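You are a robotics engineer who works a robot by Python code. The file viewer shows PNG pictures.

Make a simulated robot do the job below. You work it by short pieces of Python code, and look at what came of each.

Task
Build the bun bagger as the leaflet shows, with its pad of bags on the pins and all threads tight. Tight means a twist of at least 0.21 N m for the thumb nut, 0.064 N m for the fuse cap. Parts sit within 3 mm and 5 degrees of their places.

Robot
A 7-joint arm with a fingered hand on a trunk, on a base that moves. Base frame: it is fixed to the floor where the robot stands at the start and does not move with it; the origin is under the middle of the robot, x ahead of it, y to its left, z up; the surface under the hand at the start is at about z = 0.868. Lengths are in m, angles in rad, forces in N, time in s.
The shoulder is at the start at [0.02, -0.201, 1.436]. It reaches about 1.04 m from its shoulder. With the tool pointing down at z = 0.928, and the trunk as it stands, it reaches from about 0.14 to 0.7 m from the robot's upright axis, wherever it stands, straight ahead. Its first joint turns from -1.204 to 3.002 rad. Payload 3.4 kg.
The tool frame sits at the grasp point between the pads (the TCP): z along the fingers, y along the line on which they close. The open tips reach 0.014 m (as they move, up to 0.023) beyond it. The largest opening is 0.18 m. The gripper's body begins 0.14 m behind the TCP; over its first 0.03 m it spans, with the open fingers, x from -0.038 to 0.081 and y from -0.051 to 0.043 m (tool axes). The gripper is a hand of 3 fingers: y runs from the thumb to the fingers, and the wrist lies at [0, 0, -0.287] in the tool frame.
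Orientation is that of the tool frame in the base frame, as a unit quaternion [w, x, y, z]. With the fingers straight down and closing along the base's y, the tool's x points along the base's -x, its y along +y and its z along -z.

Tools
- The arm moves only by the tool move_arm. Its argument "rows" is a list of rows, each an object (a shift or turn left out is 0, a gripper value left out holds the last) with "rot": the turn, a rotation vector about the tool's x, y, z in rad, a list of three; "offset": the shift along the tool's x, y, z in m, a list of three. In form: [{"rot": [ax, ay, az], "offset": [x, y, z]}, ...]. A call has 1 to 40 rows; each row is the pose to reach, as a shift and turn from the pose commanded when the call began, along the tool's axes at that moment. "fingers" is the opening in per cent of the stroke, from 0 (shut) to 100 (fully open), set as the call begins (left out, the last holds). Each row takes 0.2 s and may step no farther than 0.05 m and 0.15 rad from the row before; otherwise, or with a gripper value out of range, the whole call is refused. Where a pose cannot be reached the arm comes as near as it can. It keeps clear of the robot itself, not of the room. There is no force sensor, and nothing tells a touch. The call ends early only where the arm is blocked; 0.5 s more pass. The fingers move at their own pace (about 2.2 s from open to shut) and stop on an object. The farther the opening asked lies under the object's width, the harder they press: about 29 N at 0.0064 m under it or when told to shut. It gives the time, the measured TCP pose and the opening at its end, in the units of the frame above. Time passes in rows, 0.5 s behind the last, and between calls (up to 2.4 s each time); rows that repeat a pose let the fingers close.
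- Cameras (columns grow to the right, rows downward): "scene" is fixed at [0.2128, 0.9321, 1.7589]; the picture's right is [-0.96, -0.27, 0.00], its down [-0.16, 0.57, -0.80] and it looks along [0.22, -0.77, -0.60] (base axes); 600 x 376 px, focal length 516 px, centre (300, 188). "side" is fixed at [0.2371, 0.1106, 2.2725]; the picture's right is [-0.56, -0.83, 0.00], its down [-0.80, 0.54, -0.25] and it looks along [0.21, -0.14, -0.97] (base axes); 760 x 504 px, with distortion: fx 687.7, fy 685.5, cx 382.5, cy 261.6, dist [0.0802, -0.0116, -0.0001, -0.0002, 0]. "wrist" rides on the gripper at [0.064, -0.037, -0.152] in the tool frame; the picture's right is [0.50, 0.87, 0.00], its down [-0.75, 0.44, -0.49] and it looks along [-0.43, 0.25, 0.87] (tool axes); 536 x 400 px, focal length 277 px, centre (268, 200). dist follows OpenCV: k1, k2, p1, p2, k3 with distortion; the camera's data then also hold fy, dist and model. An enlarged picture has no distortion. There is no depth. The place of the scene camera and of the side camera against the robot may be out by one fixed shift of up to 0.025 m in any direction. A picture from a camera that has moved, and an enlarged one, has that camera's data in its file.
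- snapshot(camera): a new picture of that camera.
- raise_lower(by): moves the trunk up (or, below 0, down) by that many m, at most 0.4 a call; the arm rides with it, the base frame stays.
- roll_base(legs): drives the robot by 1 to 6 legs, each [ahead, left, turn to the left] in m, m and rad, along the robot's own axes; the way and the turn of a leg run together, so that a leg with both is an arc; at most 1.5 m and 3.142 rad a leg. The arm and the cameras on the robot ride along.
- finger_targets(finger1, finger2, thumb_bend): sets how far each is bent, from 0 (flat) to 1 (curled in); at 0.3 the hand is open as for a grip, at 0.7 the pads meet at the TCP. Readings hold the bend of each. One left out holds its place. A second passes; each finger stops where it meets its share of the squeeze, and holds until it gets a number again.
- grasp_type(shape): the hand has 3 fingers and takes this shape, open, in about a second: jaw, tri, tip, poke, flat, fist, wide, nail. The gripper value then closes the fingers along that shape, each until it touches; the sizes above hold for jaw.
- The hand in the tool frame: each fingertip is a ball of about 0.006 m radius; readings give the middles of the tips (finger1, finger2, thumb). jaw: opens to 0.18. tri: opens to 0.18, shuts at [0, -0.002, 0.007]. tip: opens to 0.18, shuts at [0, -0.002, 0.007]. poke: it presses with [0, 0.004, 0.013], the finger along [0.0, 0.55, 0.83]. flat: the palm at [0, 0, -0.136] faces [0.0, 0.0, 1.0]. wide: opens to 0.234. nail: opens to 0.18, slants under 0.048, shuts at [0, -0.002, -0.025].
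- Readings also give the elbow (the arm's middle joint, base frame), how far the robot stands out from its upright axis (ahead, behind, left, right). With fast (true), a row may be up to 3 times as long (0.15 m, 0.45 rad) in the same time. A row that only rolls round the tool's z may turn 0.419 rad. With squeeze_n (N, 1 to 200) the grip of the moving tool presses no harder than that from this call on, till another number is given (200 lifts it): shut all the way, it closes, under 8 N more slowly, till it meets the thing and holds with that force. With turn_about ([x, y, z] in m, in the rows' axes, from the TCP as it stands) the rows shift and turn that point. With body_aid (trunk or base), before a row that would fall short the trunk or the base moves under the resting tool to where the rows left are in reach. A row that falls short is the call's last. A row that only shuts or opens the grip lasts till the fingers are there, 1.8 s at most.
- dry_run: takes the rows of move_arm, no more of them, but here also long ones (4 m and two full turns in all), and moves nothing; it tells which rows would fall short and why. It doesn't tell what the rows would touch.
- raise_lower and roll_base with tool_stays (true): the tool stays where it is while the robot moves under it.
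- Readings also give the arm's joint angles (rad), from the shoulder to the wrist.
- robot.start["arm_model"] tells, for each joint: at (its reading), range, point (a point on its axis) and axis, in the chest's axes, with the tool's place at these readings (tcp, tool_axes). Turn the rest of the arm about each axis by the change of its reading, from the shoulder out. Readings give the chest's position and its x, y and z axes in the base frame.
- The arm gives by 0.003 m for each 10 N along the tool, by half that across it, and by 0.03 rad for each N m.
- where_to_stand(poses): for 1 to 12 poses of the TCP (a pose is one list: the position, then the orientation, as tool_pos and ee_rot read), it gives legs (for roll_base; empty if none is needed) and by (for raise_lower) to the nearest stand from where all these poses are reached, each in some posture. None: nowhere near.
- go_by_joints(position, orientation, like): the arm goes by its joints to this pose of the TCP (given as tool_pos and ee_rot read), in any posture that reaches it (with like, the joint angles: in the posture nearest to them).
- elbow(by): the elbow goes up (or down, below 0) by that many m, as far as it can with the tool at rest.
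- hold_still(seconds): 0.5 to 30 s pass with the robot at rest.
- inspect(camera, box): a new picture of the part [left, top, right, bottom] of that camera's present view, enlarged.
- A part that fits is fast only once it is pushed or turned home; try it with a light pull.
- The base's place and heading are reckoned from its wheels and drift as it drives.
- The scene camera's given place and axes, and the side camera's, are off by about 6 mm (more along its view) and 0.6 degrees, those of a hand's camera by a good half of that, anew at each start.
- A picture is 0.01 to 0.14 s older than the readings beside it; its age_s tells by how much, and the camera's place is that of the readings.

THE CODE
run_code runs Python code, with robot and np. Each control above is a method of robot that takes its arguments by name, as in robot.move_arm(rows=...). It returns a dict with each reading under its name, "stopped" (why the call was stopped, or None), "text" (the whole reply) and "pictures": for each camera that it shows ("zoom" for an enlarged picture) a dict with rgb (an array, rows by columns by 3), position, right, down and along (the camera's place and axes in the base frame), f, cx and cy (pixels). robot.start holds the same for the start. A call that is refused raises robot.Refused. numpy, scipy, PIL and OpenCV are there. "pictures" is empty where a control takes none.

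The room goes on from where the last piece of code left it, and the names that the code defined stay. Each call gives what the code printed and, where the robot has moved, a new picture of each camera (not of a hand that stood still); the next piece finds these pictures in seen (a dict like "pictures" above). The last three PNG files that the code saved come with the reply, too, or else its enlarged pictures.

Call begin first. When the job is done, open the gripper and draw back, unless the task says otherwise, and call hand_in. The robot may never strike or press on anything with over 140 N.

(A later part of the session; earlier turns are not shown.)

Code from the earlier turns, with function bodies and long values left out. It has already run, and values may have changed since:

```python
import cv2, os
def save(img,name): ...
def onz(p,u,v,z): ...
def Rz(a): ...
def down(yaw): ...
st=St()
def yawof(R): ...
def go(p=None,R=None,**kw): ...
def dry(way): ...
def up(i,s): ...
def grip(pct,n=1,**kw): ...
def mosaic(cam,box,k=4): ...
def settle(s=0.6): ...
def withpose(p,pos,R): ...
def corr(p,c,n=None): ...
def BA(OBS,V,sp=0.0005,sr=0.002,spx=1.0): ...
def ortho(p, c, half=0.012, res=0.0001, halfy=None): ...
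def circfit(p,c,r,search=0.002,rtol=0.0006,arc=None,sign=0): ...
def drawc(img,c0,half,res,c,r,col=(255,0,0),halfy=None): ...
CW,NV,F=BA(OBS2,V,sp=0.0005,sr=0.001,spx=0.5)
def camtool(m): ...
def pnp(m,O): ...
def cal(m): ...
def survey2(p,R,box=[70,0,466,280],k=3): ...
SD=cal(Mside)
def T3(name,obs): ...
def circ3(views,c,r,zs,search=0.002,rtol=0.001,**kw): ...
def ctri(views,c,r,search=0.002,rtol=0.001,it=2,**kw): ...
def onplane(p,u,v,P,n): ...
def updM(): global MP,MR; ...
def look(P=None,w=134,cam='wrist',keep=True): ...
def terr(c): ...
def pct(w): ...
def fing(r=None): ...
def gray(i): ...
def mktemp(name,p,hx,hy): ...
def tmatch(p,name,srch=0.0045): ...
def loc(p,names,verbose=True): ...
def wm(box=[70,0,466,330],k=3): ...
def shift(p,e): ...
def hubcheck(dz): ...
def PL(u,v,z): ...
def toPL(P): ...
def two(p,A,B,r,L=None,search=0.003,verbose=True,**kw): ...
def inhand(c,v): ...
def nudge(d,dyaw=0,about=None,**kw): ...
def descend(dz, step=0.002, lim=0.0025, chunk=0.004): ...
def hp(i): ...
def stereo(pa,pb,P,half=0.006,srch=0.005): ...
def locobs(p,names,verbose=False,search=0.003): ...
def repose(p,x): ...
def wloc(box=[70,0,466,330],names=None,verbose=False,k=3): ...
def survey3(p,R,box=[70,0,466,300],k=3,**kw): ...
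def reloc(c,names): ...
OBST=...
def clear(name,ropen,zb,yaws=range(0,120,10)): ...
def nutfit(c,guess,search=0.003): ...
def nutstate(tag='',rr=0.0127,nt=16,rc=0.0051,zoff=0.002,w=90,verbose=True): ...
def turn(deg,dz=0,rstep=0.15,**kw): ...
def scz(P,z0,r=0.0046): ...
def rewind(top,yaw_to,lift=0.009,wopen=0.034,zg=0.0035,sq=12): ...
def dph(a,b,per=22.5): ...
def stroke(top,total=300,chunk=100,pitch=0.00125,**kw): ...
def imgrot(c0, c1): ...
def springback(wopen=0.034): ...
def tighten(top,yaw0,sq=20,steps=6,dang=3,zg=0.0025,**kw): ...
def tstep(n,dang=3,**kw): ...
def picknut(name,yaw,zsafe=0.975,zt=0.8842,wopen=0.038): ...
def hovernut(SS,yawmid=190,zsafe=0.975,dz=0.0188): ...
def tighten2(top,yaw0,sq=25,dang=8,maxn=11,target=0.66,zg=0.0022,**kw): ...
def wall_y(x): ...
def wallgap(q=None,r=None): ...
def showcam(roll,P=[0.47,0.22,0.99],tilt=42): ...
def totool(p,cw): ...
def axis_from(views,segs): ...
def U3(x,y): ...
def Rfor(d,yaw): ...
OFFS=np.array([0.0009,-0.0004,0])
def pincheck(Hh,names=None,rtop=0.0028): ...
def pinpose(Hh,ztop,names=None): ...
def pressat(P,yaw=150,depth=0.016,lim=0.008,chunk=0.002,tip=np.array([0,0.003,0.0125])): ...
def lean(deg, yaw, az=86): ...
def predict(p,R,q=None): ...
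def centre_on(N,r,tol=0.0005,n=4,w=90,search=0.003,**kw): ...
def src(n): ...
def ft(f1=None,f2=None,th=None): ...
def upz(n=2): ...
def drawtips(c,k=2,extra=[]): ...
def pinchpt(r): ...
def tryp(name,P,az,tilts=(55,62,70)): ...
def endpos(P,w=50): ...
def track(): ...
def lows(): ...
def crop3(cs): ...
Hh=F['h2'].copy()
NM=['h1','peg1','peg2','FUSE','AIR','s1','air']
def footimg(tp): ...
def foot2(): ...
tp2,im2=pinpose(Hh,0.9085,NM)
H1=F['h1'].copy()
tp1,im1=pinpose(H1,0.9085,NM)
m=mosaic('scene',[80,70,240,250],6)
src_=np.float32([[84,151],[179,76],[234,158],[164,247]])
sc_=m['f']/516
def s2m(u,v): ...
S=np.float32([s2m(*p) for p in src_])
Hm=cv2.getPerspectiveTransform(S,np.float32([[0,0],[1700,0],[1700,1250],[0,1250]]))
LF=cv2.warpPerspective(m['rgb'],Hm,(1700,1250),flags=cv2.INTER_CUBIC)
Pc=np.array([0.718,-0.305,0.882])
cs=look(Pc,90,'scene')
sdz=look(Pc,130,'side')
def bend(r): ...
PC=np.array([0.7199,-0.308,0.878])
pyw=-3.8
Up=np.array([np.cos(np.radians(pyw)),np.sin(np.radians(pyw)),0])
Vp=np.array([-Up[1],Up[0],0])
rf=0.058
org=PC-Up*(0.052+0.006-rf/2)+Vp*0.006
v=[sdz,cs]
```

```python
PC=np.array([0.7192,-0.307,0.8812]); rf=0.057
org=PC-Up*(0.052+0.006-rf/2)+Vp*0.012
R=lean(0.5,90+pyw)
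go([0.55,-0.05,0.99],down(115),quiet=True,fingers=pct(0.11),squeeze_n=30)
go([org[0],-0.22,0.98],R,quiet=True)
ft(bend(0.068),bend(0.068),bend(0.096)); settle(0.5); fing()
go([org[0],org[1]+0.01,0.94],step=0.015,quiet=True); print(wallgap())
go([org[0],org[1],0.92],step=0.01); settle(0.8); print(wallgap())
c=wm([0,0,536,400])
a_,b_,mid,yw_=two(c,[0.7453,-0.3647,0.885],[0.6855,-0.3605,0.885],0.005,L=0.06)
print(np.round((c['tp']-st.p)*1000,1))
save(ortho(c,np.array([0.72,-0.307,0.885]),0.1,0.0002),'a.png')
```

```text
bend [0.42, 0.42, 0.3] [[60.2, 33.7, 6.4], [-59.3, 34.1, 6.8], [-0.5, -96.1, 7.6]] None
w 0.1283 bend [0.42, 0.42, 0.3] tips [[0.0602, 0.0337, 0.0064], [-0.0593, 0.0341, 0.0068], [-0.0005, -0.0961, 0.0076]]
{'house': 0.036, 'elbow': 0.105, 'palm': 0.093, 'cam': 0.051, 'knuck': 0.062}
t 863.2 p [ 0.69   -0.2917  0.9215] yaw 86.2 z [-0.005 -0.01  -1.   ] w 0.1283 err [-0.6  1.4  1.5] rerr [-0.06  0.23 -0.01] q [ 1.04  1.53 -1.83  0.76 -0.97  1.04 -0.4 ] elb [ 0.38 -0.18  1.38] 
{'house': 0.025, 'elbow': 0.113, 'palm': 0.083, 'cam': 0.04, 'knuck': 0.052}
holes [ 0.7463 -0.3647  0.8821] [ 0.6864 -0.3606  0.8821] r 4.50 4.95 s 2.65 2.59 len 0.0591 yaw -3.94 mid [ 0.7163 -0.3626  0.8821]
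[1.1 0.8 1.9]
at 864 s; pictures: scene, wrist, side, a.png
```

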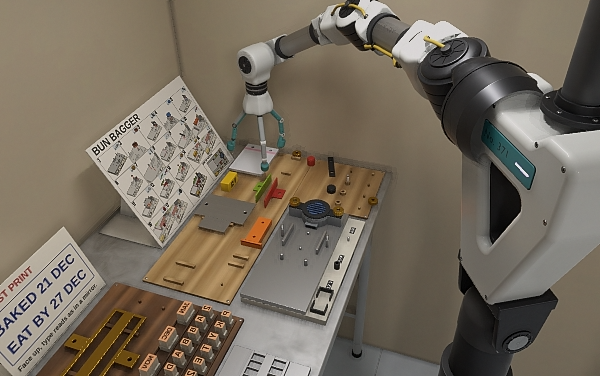

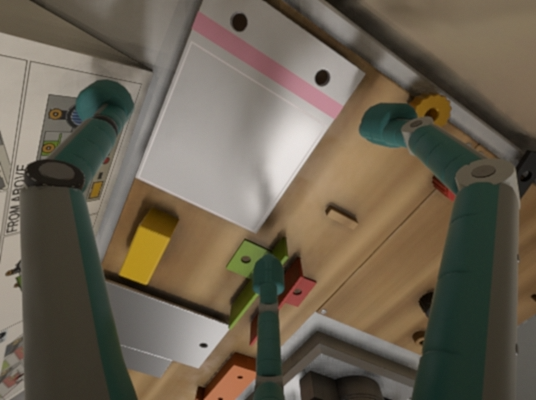

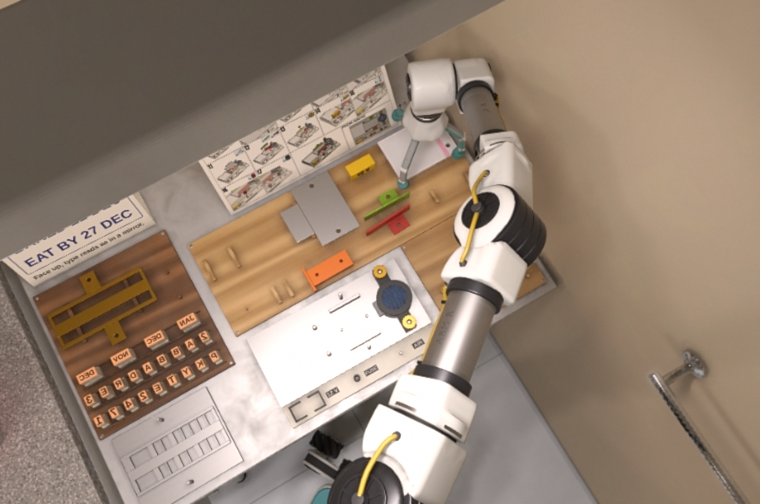

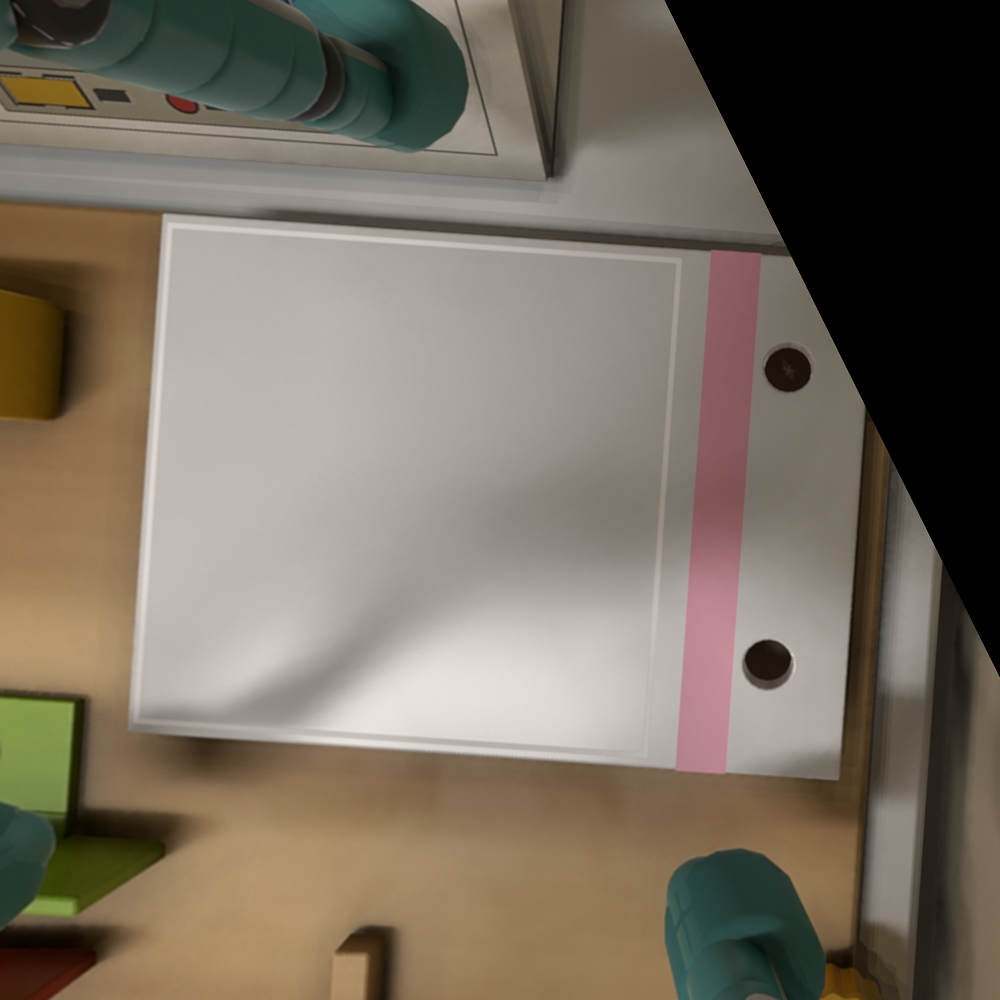

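```python
go([org[0],org[1]-0.001,0.897],step=0.008,quiet=True)
go([org[0],org[1]-0.001,0.885],step=0.004); settle(0.6); print(wallgap())
c=wm([0,0,536,400])
a_,b_,mid,yw_=two(c,[0.7463,-0.3647,0.883],[0.6864,-0.3606,0.883],0.005,L=0.0598,rtol=0.0001) if False else two(c,[0.7463,-0.3647,0.883],[0.6864,-0.3606,0.883],0.005,L=0.0598)
print(np.round((c['tp']-st.p)*1000,1))
o=ortho(c,np.array([0.72,-0.307,0.883]),0.1,0.0002)
for t in st.r['fingertips']:
    P=inhand(c,np.array(t)); print(np.round(P,4)); cv2.circle(o,(int((-0.307+0.1-P[1])/0.0002),int((0.82-P[0])/0.0002)),32,(255,255,0),1)
save(o,'a.png')
cs=look([0.72,-0.29,0.885],90,'scene'); save(up(cs['rgb'],2),'b.png')
```

```text
t 866.0 p [ 0.6891 -0.2948  0.886 ] yaw 86.2 z [-0.005 -0.01  -1.   ] w 0.1283 err [-1.5 -0.7  1. ] rerr [-0.06  0.23 -0.01] q [ 0.94  1.46 -1.86  0.68 -0.83  0.98 -0.47] elb [ 0.4  -0.16  1.36] 
{'house': 0.023, 'elbow': 0.125, 'palm': 0.081, 'cam': 0.039, 'knuck': 0.05}
holes [ 0.7441 -0.366   0.8816] [ 0.6845 -0.362   0.8816] r 4.49 5.01 s 2.46 2.32 len 0.0593 yaw -3.85 mid [ 0.7143 -0.364   0.8816]
[-1.1 -0.8  0.9]
[ 0.6519 -0.3529  0.8801]
[ 0.6591 -0.2336  0.8787]
[ 0.7853 -0.3005  0.878 ]
at 867 s; pictures: scene, wrist, side, a.png, b.png
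```

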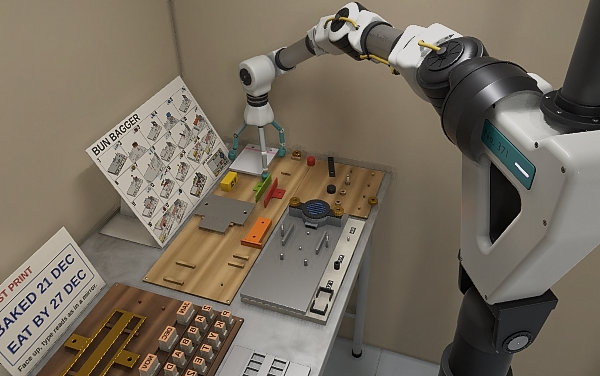

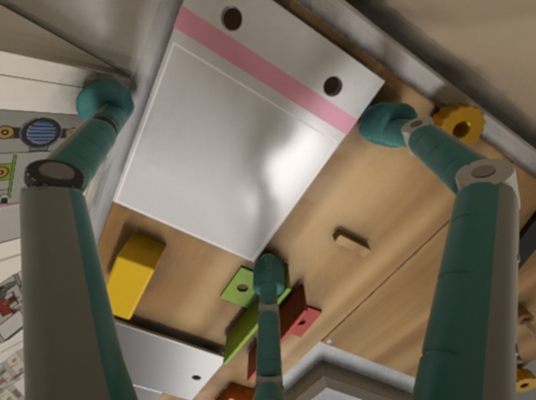

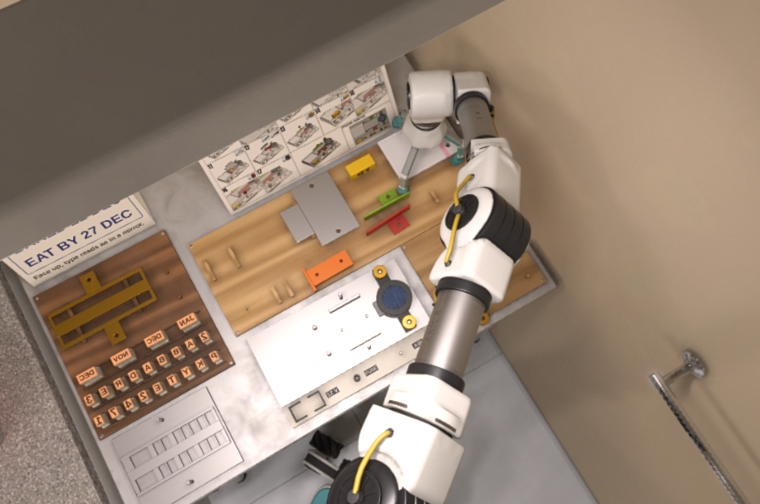

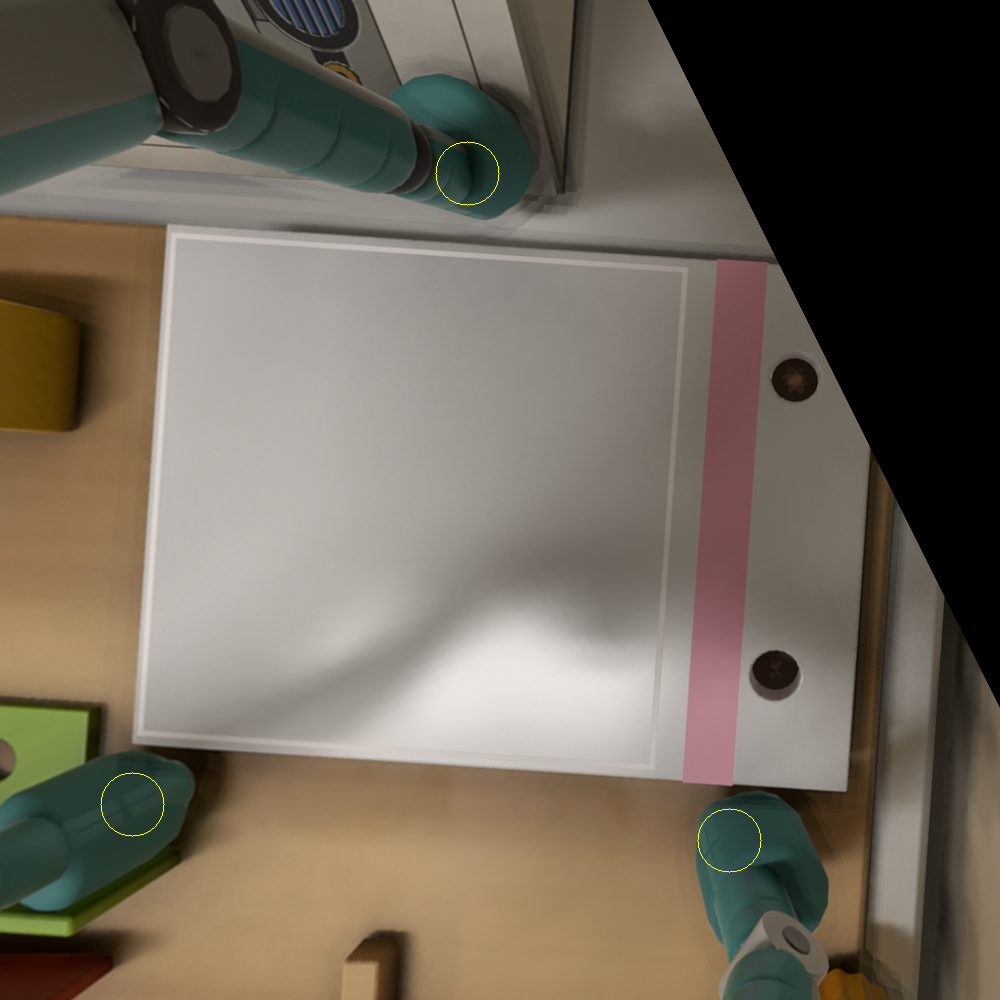

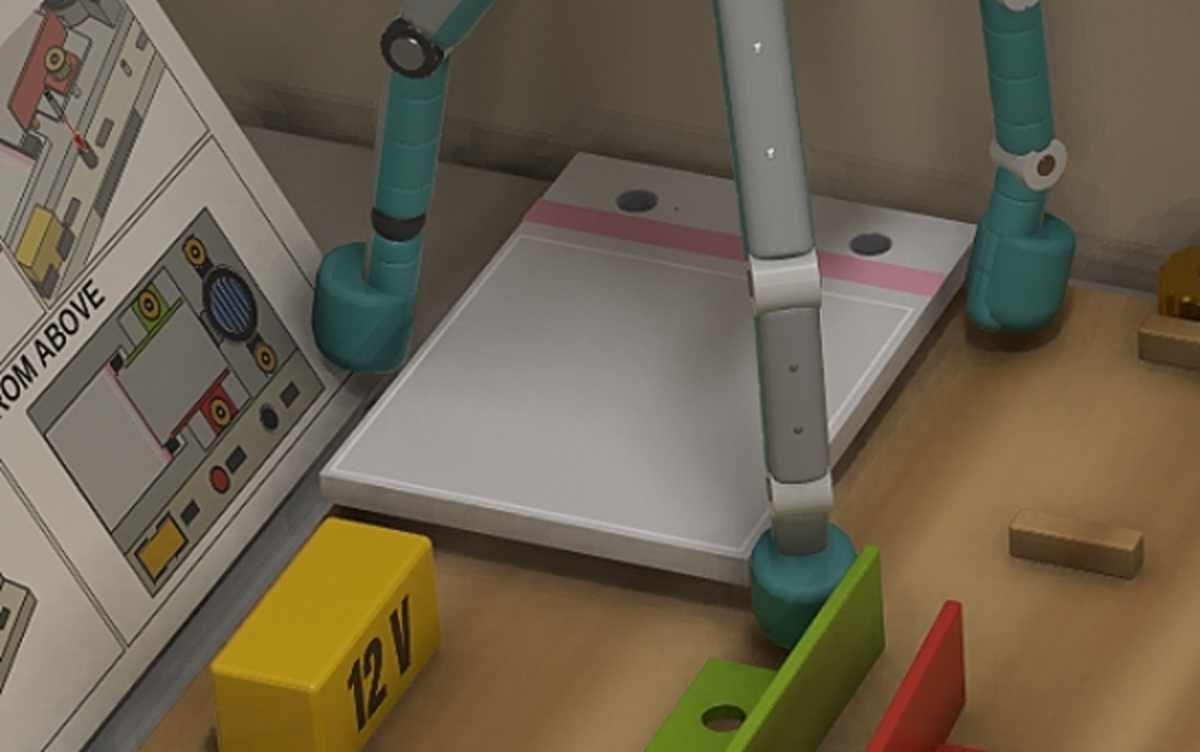

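```python
go(st.p+[0.0005,0,0],quiet=True,squeeze_n=9)
ft(bend(0.0555),bend(0.0555),bend(0.091))
ft(None,None,bend(0.075)); settle(0.6); fing()
go(st.p+[0,0.001,0.012],step=0.004,quiet=True); fing()
c=wm([0,0,536,400]); a_,b_,mid,yw_=two(c,[0.7441,-0.365,0.894],[0.6845,-0.361,0.894],0.005,L=0.0598,search=0.005)
print(np.round((c['tp']-st.p)*1000,1))
cs=look([0.72,-0.29,0.89],90,'scene'); save(up(cs['rgb'],2),'b.png')
```

```text
bend [0.48, 0.48, 0.32] [[48.9, 28.6, 7.8], [-48.7, 28.8, 8.5], [1.1, -91.5, 7.2]] None
bend [0.48, 0.48, 0.34] [[47.9, 29.3, 8.7], [-48.5, 28.4, 8.0], [0.4, -87.9, 7.1]] None
w 0.1104 bend [0.48, 0.48, 0.35] tips [[0.0486, 0.0278, 0.0072], [-0.048, 0.0275, 0.0076], [0.0004, -0.0879, 0.0071]]
w 0.1102 bend [0.48, 0.48, 0.35] tips [[0.0494, 0.0275, 0.0073], [-0.0483, 0.0261, 0.0075], [-0.0003, -0.0887, 0.0059]]
holes [ 0.7472 -0.3655  0.8944] [ 0.6875 -0.3618  0.8944] r 4.52 5.10 s 2.48 2.07 len 0.0600 yaw -3.57 mid [ 0.7174 -0.3636  0.8944]
[ 0.6 -1.2  0.5]
at 871 s; pictures: scene, wrist, side, b.png
```

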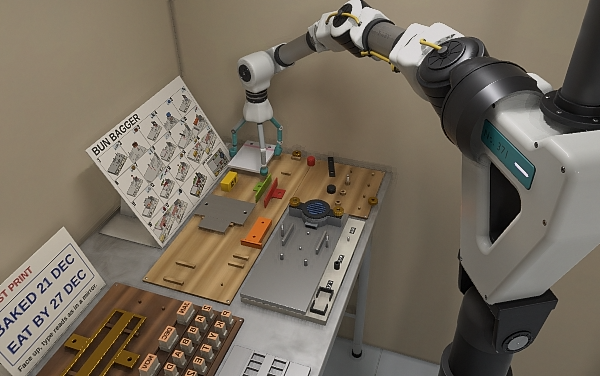

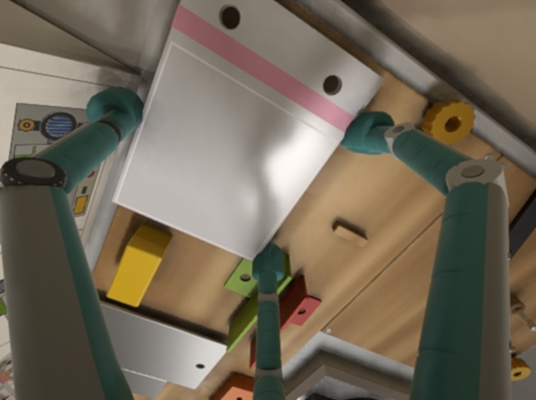

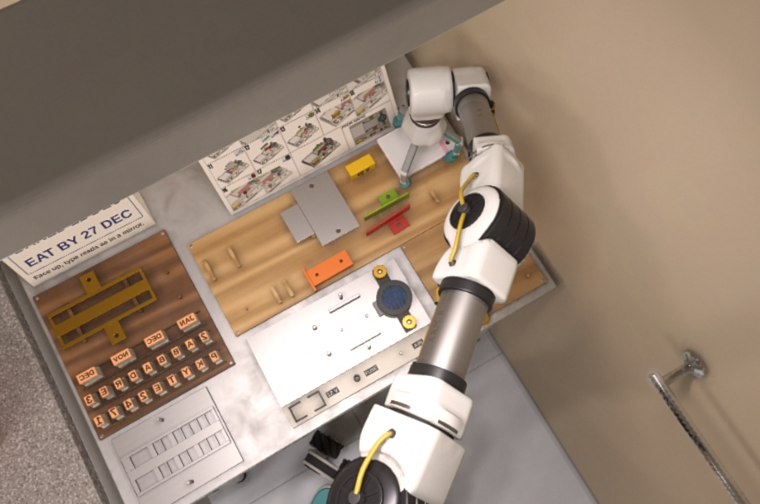

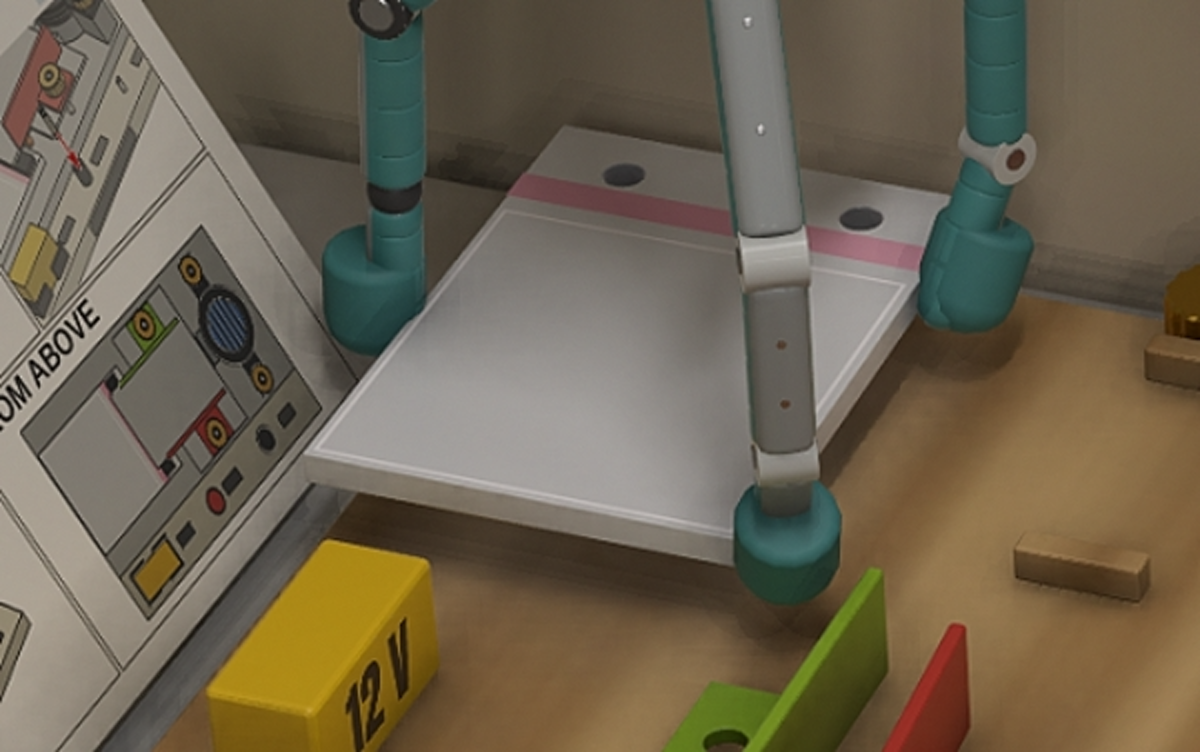

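```python
HA=c['tR'].T@(a_-c['tp']); HB=c['tR'].T@(b_-c['tp']); print(np.round(HA*1000,1),np.round(HB*1000,1))
go(st.p+[-0.003,0.008,0.035],step=0.01,quiet=True)
go(st.p+[-0.02,0.04,0.045],step=0.02,quiet=True); fing()
def target_pose(HA,HB,A,B,Rc):
    d=Rc@(HA-HB); dy=np.degrees(np.arctan2((A-B)[1],(A-B)[0])-np.arctan2(d[1],d[0])); dy=(dy+180)%360-180
    Rn=Rz(dy)@Rc; return (A+B)/2-Rn@((HA+HB)/2),Rn
tp_,Rn=target_pose(HA,HB,F['p1'],F['p2'],st.R); print(tp_,yawof(Rn))
go([tp_[0]-OFFS[0],tp_[1]-OFFS[1],st.p[2]],Rn,step=0.025,quiet=True); fing()
go([st.p[0],st.p[1],tp_[2]+0.008+0.005],step=0.012); settle(0.8); fing()
NM=['peg1','peg2','s1','s2','FUSE','AIR','air']
c=wloc([0,0,536,400],NM,verbose=True)
a_,b_,mid,yw_=two(c,inhand(c,HA),inhand(c,HB),0.005,L=None,search=0.003)
zc=a_[2]
save(np.hstack([ortho(c,np.array([0.48,0.093,zc]),0.045,0.0001,0.03),ortho(c,np.array([0.48,0.093,0.9085]),0.045,0.0001,0.03)]),'a.png')
cs=look([0.48,0.093,0.91],90,'scene'); save(up(cs['rgb'],2),'b.png')
```

```text
[ 67.6 -60.    3.6] [67.6 -0.2  3.7]
w 0.1103 bend [0.48, 0.48, 0.35] tips [[0.0494, 0.0275, 0.0073], [-0.0483, 0.0261, 0.0075], [-0.0003, -0.0887, 0.0059]]
[0.45498472 0.16246543 0.9115749 ] 85.52774434561981
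w 0.1102 bend [0.48, 0.48, 0.35] tips [[0.0494, 0.0275, 0.0073], [-0.0483, 0.0266, 0.0075], [-0.0003, -0.0887, 0.0059]]
t 880.5 p [0.454  0.1624 0.9246] yaw 85.2 z [-0.003 -0.011 -1.   ] w 0.1102 err [-0.1 -0.5  0. ] rerr [-0.14  0.15 -0.31] q [ 1.01  1.43 -1.59  2.22 -2.01  1.19  1.43] elb [ 0.42 -0.15  1.36] 
w 0.1102 bend [0.48, 0.48, 0.35] tips [[0.0494, 0.0275, 0.0073], [-0.0483, 0.0266, 0.0075], [-0.0003, -0.0887, 0.0059]]
   FUSE [ 0.39 -0.36] s 0.99 
loc [-0.32  0.36  0.09] [ 0.  0. -0.] ['FUSE'] | true tool - cmd [ 1.38 -0.58  0.38] [-0.24  0.07 -0.28]
holes [0.5104 0.09   0.9222] [0.4503 0.0948 0.9221] r 5.08 5.04 s 1.72 2.32 len 0.0603 yaw -4.58 mid [0.4803 0.0924 0.9221]
at 881 s; pictures: scene, wrist, side, a.png, b.png
```

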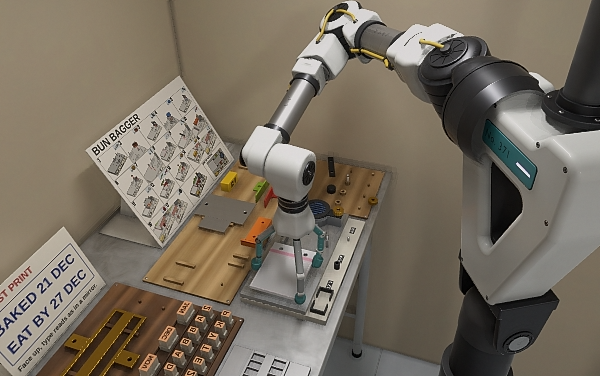

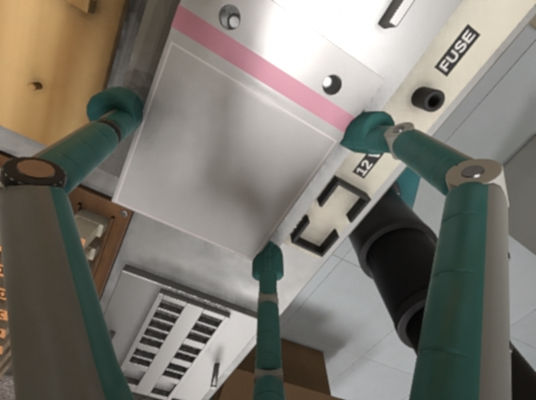

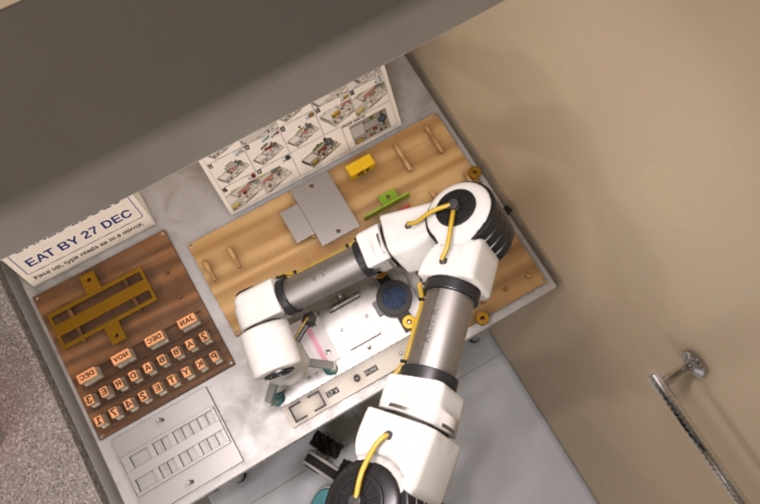

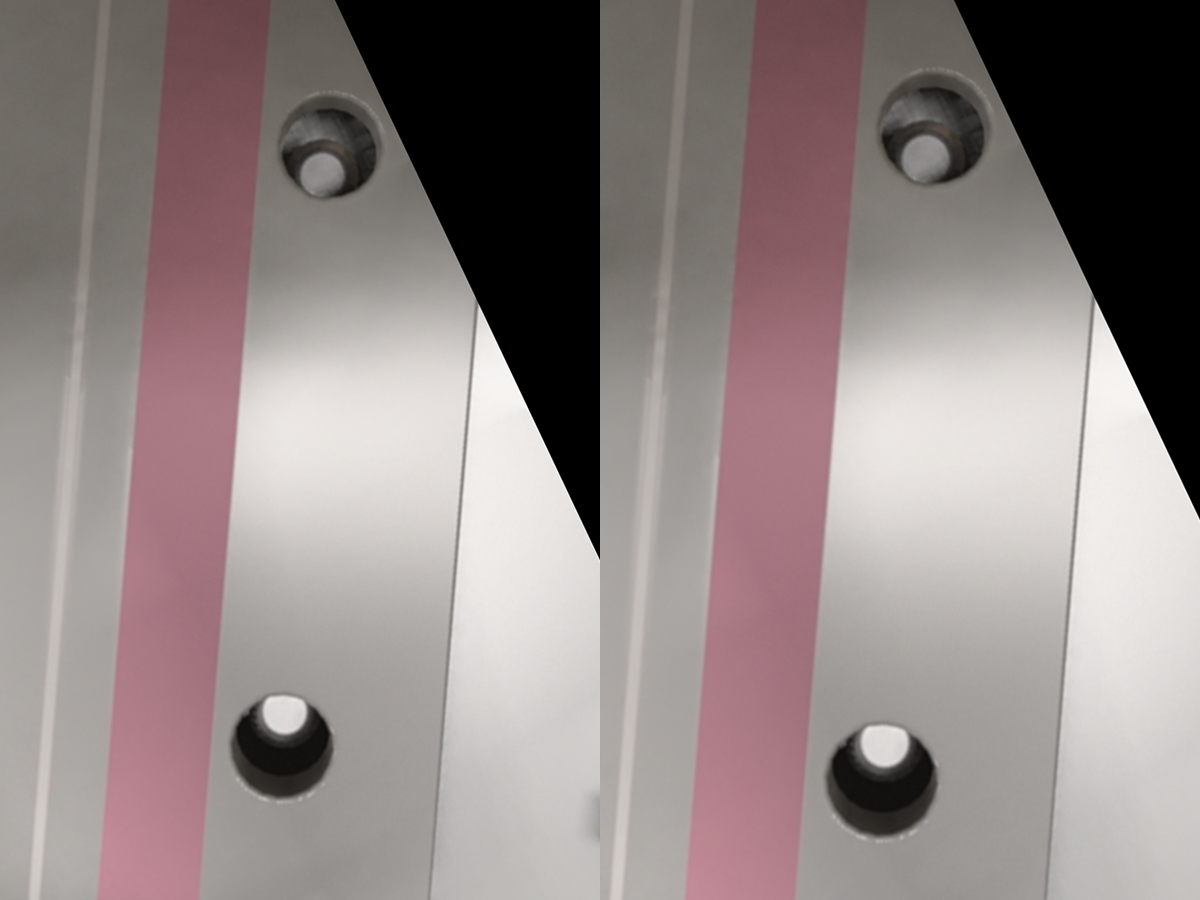

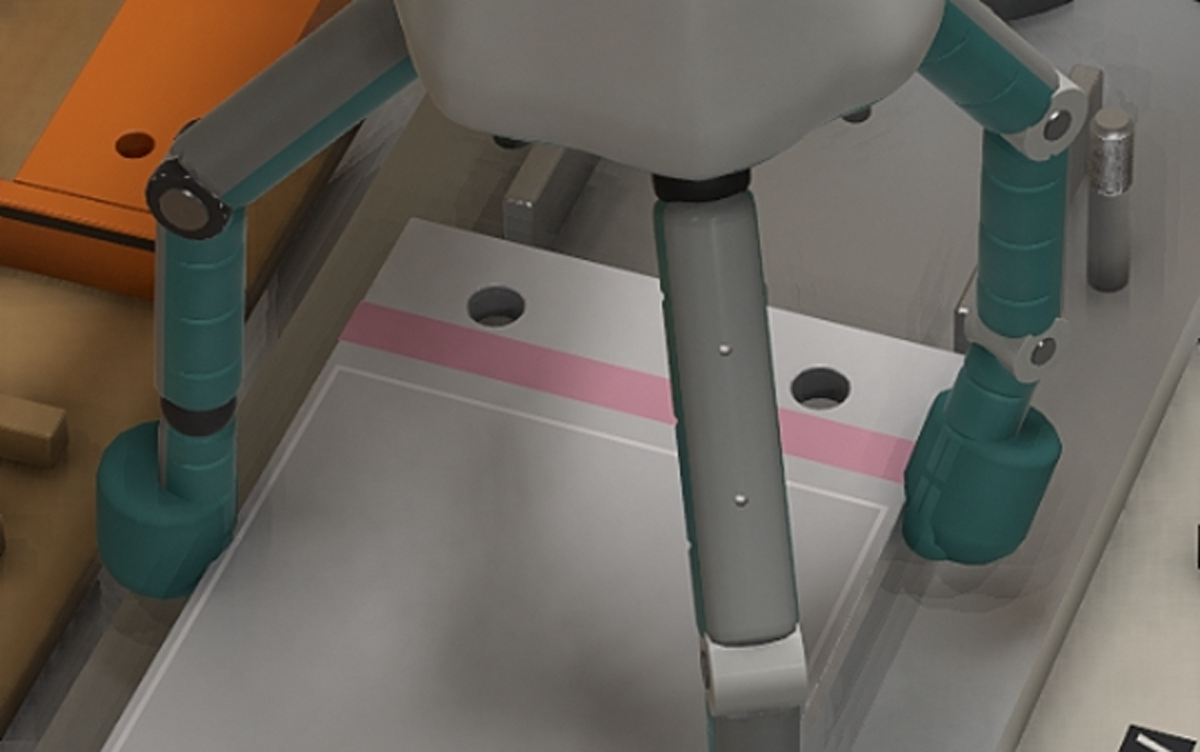

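```python
nudge([-0.0005,0.0001,0],0.35,about=mid-c['tp'],quiet=True)
ok=descend(0.0195,step=0.002,lim=0.0022,chunk=0.004); fing()
c=wm([0,0,536,400])
save(ortho(c,np.array([0.48,0.093,0.903]),0.045,0.0001,0.03),'a.png')
cs=look([0.48,0.14,0.90],130,'scene'); save(up(cs['rgb'],2),'b.png')
```

```text
z cmd 0.9206 held up 0.1 mm, xy err [ 2.4 -0.7] rot [-0.22  0.24 -0.03] w 0.1102
  z cmd 0.9166 held up 1.4 mm, xy err [ 1.5 -0.5] rot [-0.18  0.31 -0.13] w 0.1102
  z cmd 0.9126 held up -0.2 mm, xy err [ 0.9 -1.1] rot [-0.1   0.2  -0.11] w 0.1102
  z cmd 0.9086 held up 0.3 mm, xy err [1.8 0.7] rot [-0.13  0.1  -0.02] w 0.1102
  z cmd 0.9051 held up 0.6 mm, xy err [ 1.5 -1. ] rot [-0.03  0.23 -0.11] w 0.1113
w 0.1113 bend [0.48, 0.48, 0.35] tips [[0.0461, 0.0305, 0.0083], [-0.0486, 0.0287, 0.0069], [0.0005, -0.0866, 0.0069]]
at 886 s; pictures: scene, wrist, side, a.png, b.png
```

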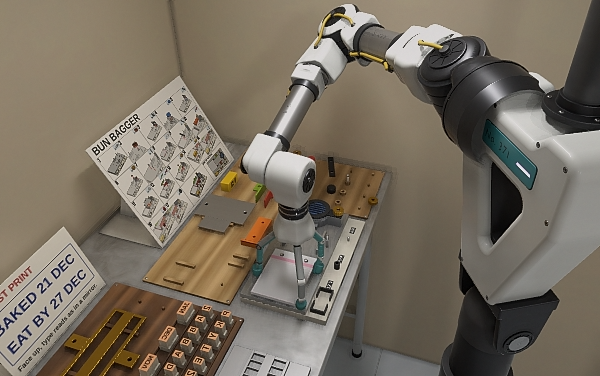

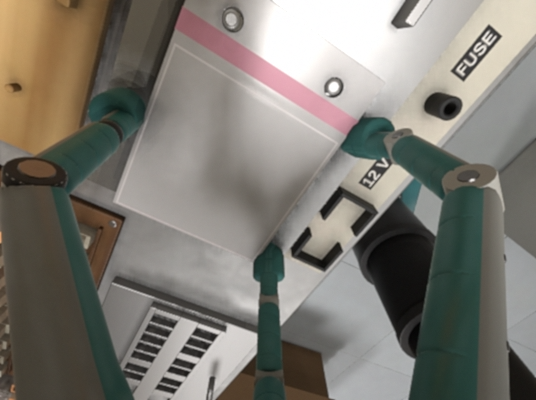

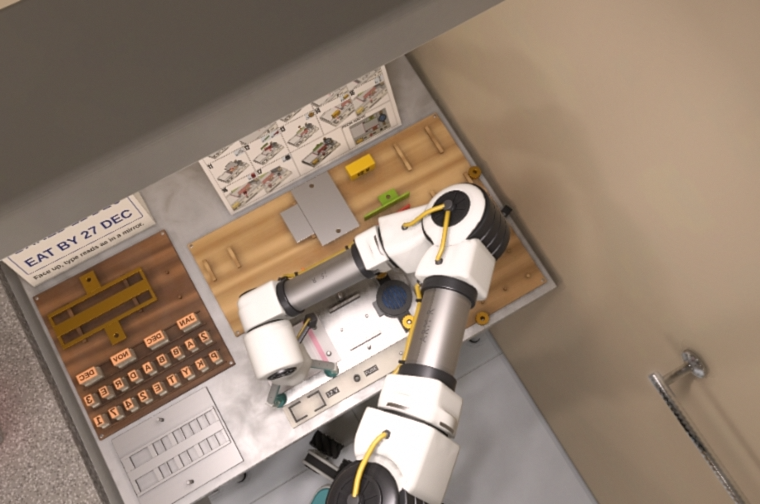

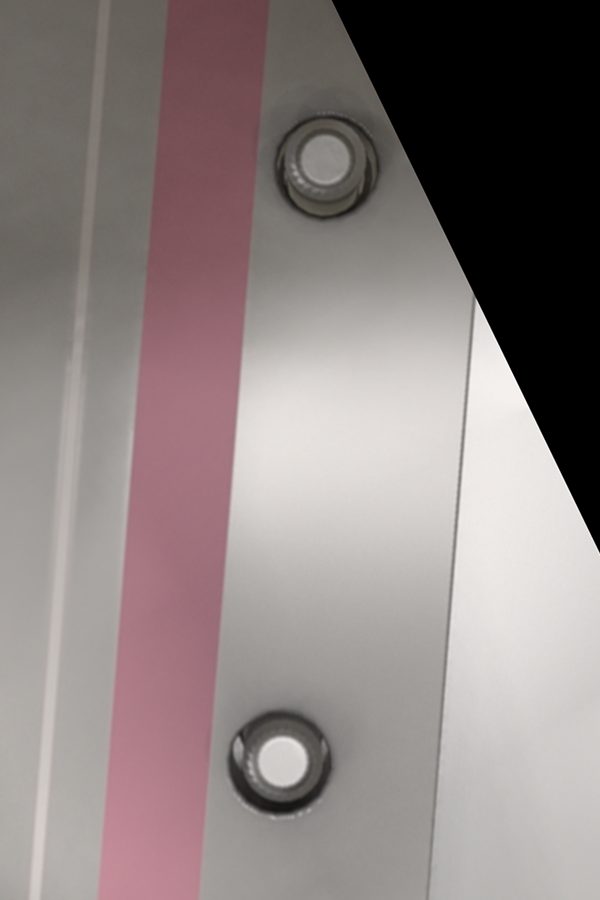

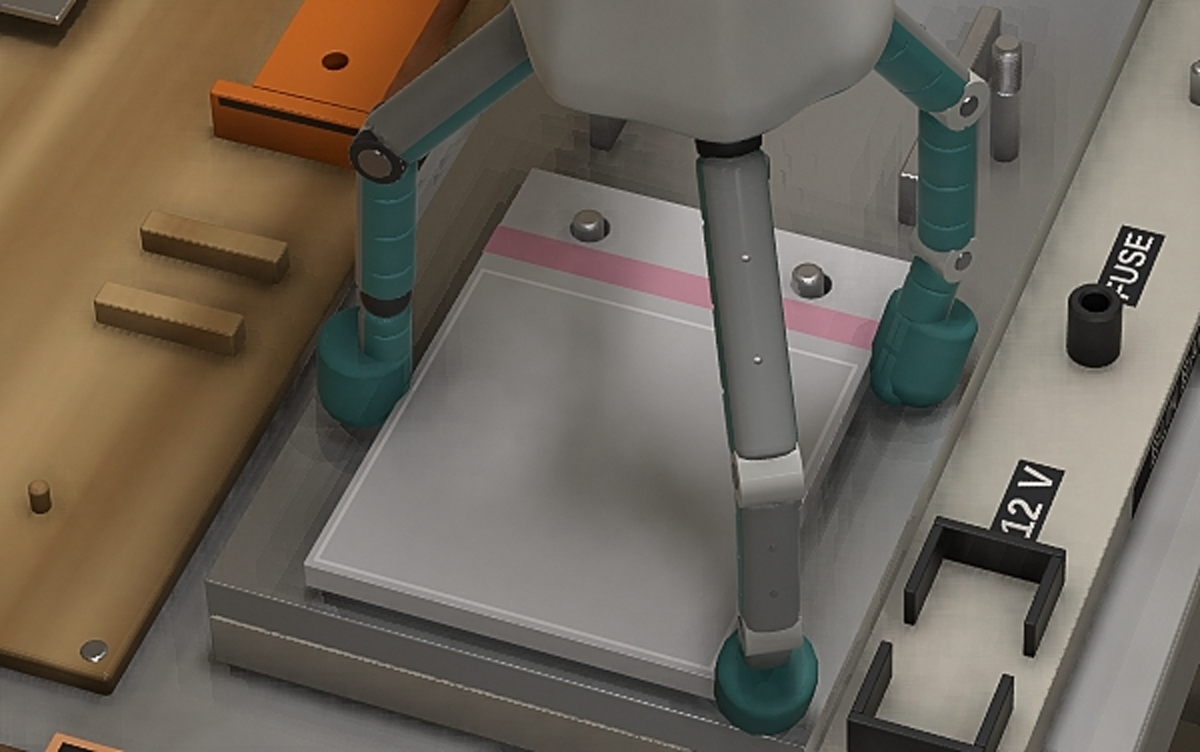

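```python
go(st.p+[0,0,-0.001],quiet=True)
ft(None,None,bend(0.096)); ft(bend(0.066),bend(0.066),None)
go(st.p+[0,0,0.05],step=0.01,quiet=True); settle(0.5)
c=wloc([0,0,536,400],NM); a_,b_,mid,yw_=two(c,[0.5095,0.0904,0.8985],[0.4499,0.095,0.8985],0.005,L=None,search=0.002)
save(ortho(c,np.array([0.485,0.15,0.8985]),0.09,0.0002),'a.png')
cs=look([0.48,0.14,0.90],130,'scene'); save(up(cs['rgb'],2),'b.png')
B0=np.array([0.4875,-0.342,0.8725]); sdz=look(B0,110,'side'); save(ortho(sdz,B0,0.08,0.0002),'c.png')
```

```text
bend [0.48, 0.48, 0.31] [[47.7, 28.4, 8.0], [-48.7, 28.6, 7.2], [0.0, -97.3, 7.3]] None
bend [0.45, 0.44, 0.25] [[53.0, 31.8, 8.3], [-55.8, 31.7, 6.8], [0.0, -99.8, 7.1]] None
loc [-0.51  1.07  0.05] [ 0.01  0.01 -0.01] ['FUSE'] | true tool - cmd [ 1.9  -1.25  0.51] [-0.18  0.22 -0.1 ]
holes [0.5095 0.0901 0.8985] [0.45   0.0945 0.8985] r 5.01 5.31 s 1.57 1.94 len 0.0596 yaw -4.20 mid [0.4797 0.0923 0.8985]
at 891 s; pictures: scene, wrist, side, a.png, b.png, c.png
```

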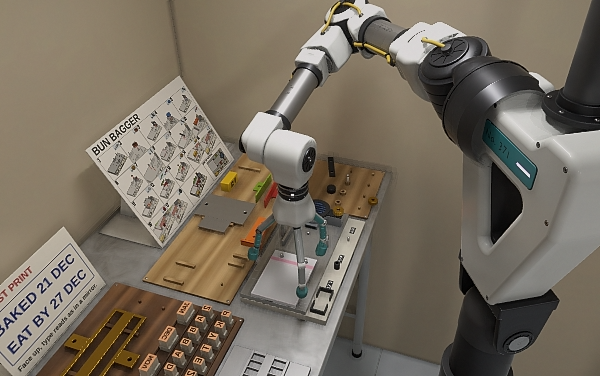

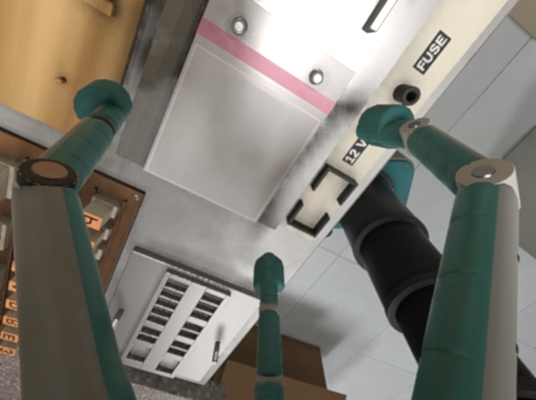

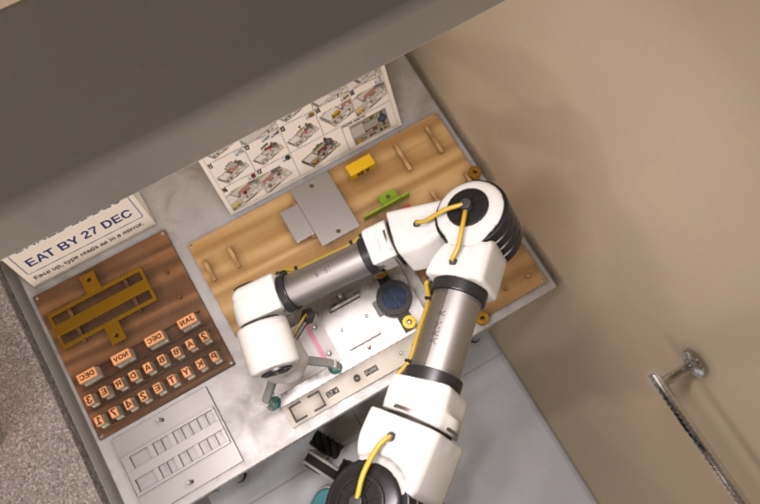

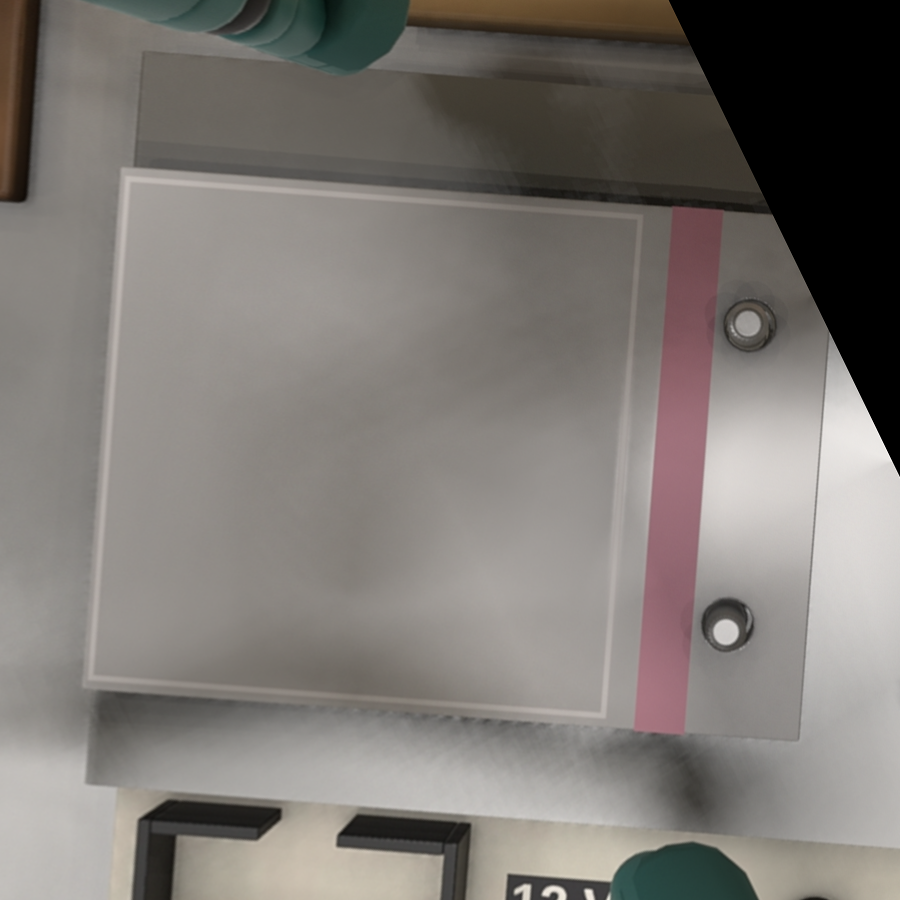

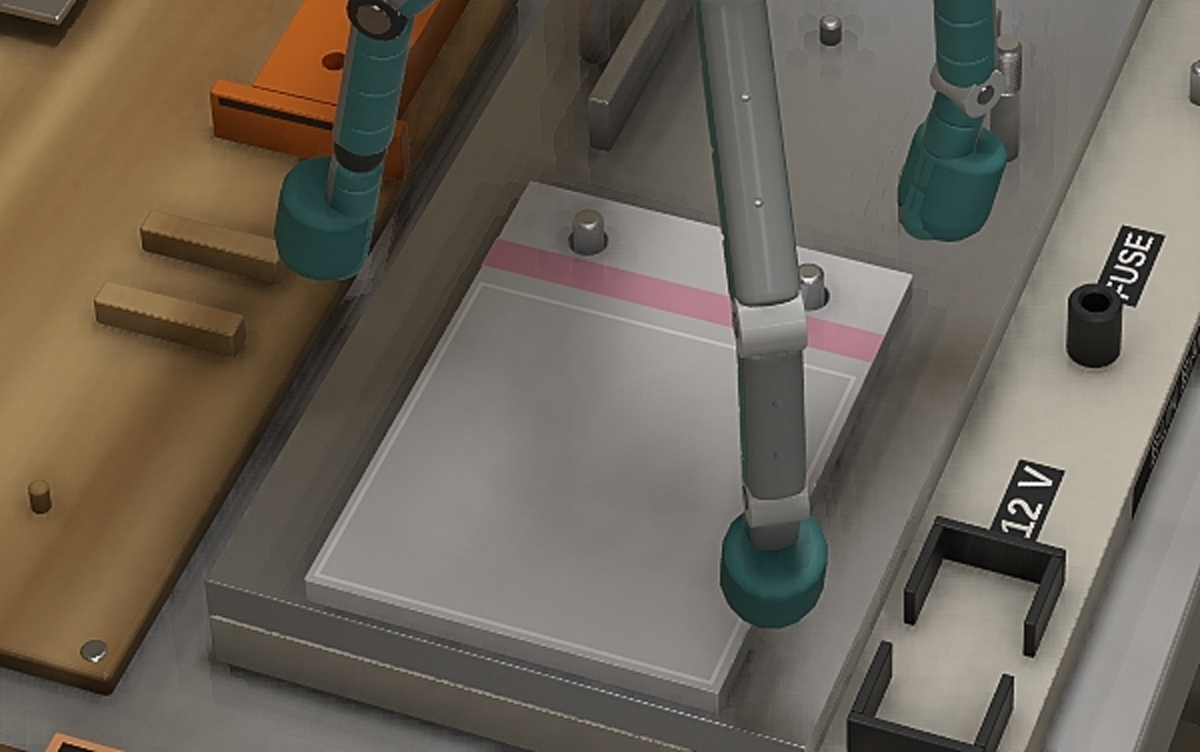

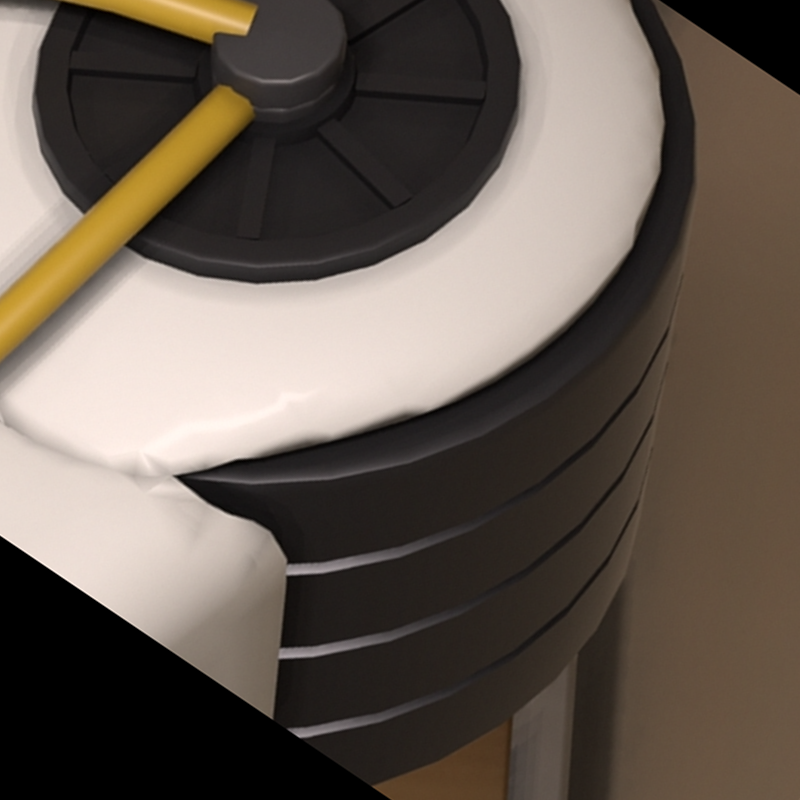

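```python
B0=np.array([0.4875,-0.32,0.8725])
cs=look(B0,90,'scene')
save(ortho(SD,B0,0.1,0.0002),'c.png'); save(up(cs['rgb'],2),'b.png')
print({k:(np.round(F[k],4).tolist(),v) for k,v in OBST.items()})
```

```text
{'ring1': ([0.4306, -0.1725, 0.8757], 0.0092), 'ring2': ([0.4271, -0.2219, 0.8765], 0.0092), 'pg1': ([0.3705, -0.1684, 0.872], 0.003), 'pg2': ([0.3672, -0.2229, 0.8725], 0.003), 'pg3': ([0.3632, -0.2782, 0.8715], 0.003), 'nutB': ([0.5414, -0.2428, 0.8814], 0.0135), 'nutC': ([0.3936, -0.1975, 0.8809], 0.0135), 'nutD': ([0.3396, -0.2005, 0.8814], 0.0135), 'nutA': ([0.6052, -0.3751, 0.8787], 0.0135), 'pin1': ([0.6124, -0.3105, 0.8968], 0.004), 'pin2': ([0.5029, -0.2231, 0.8954], 0.004), 'knob': ([0.4609, -0.2242, 0.8825], 0.013), 'cap': ([0.5506, -0.342, 0.8898], 0.0115), 'fuseT': ([0.4239, -0.2717, 0.8982], 0.009)}
at 891 s; pictures: c.png, b.png
```

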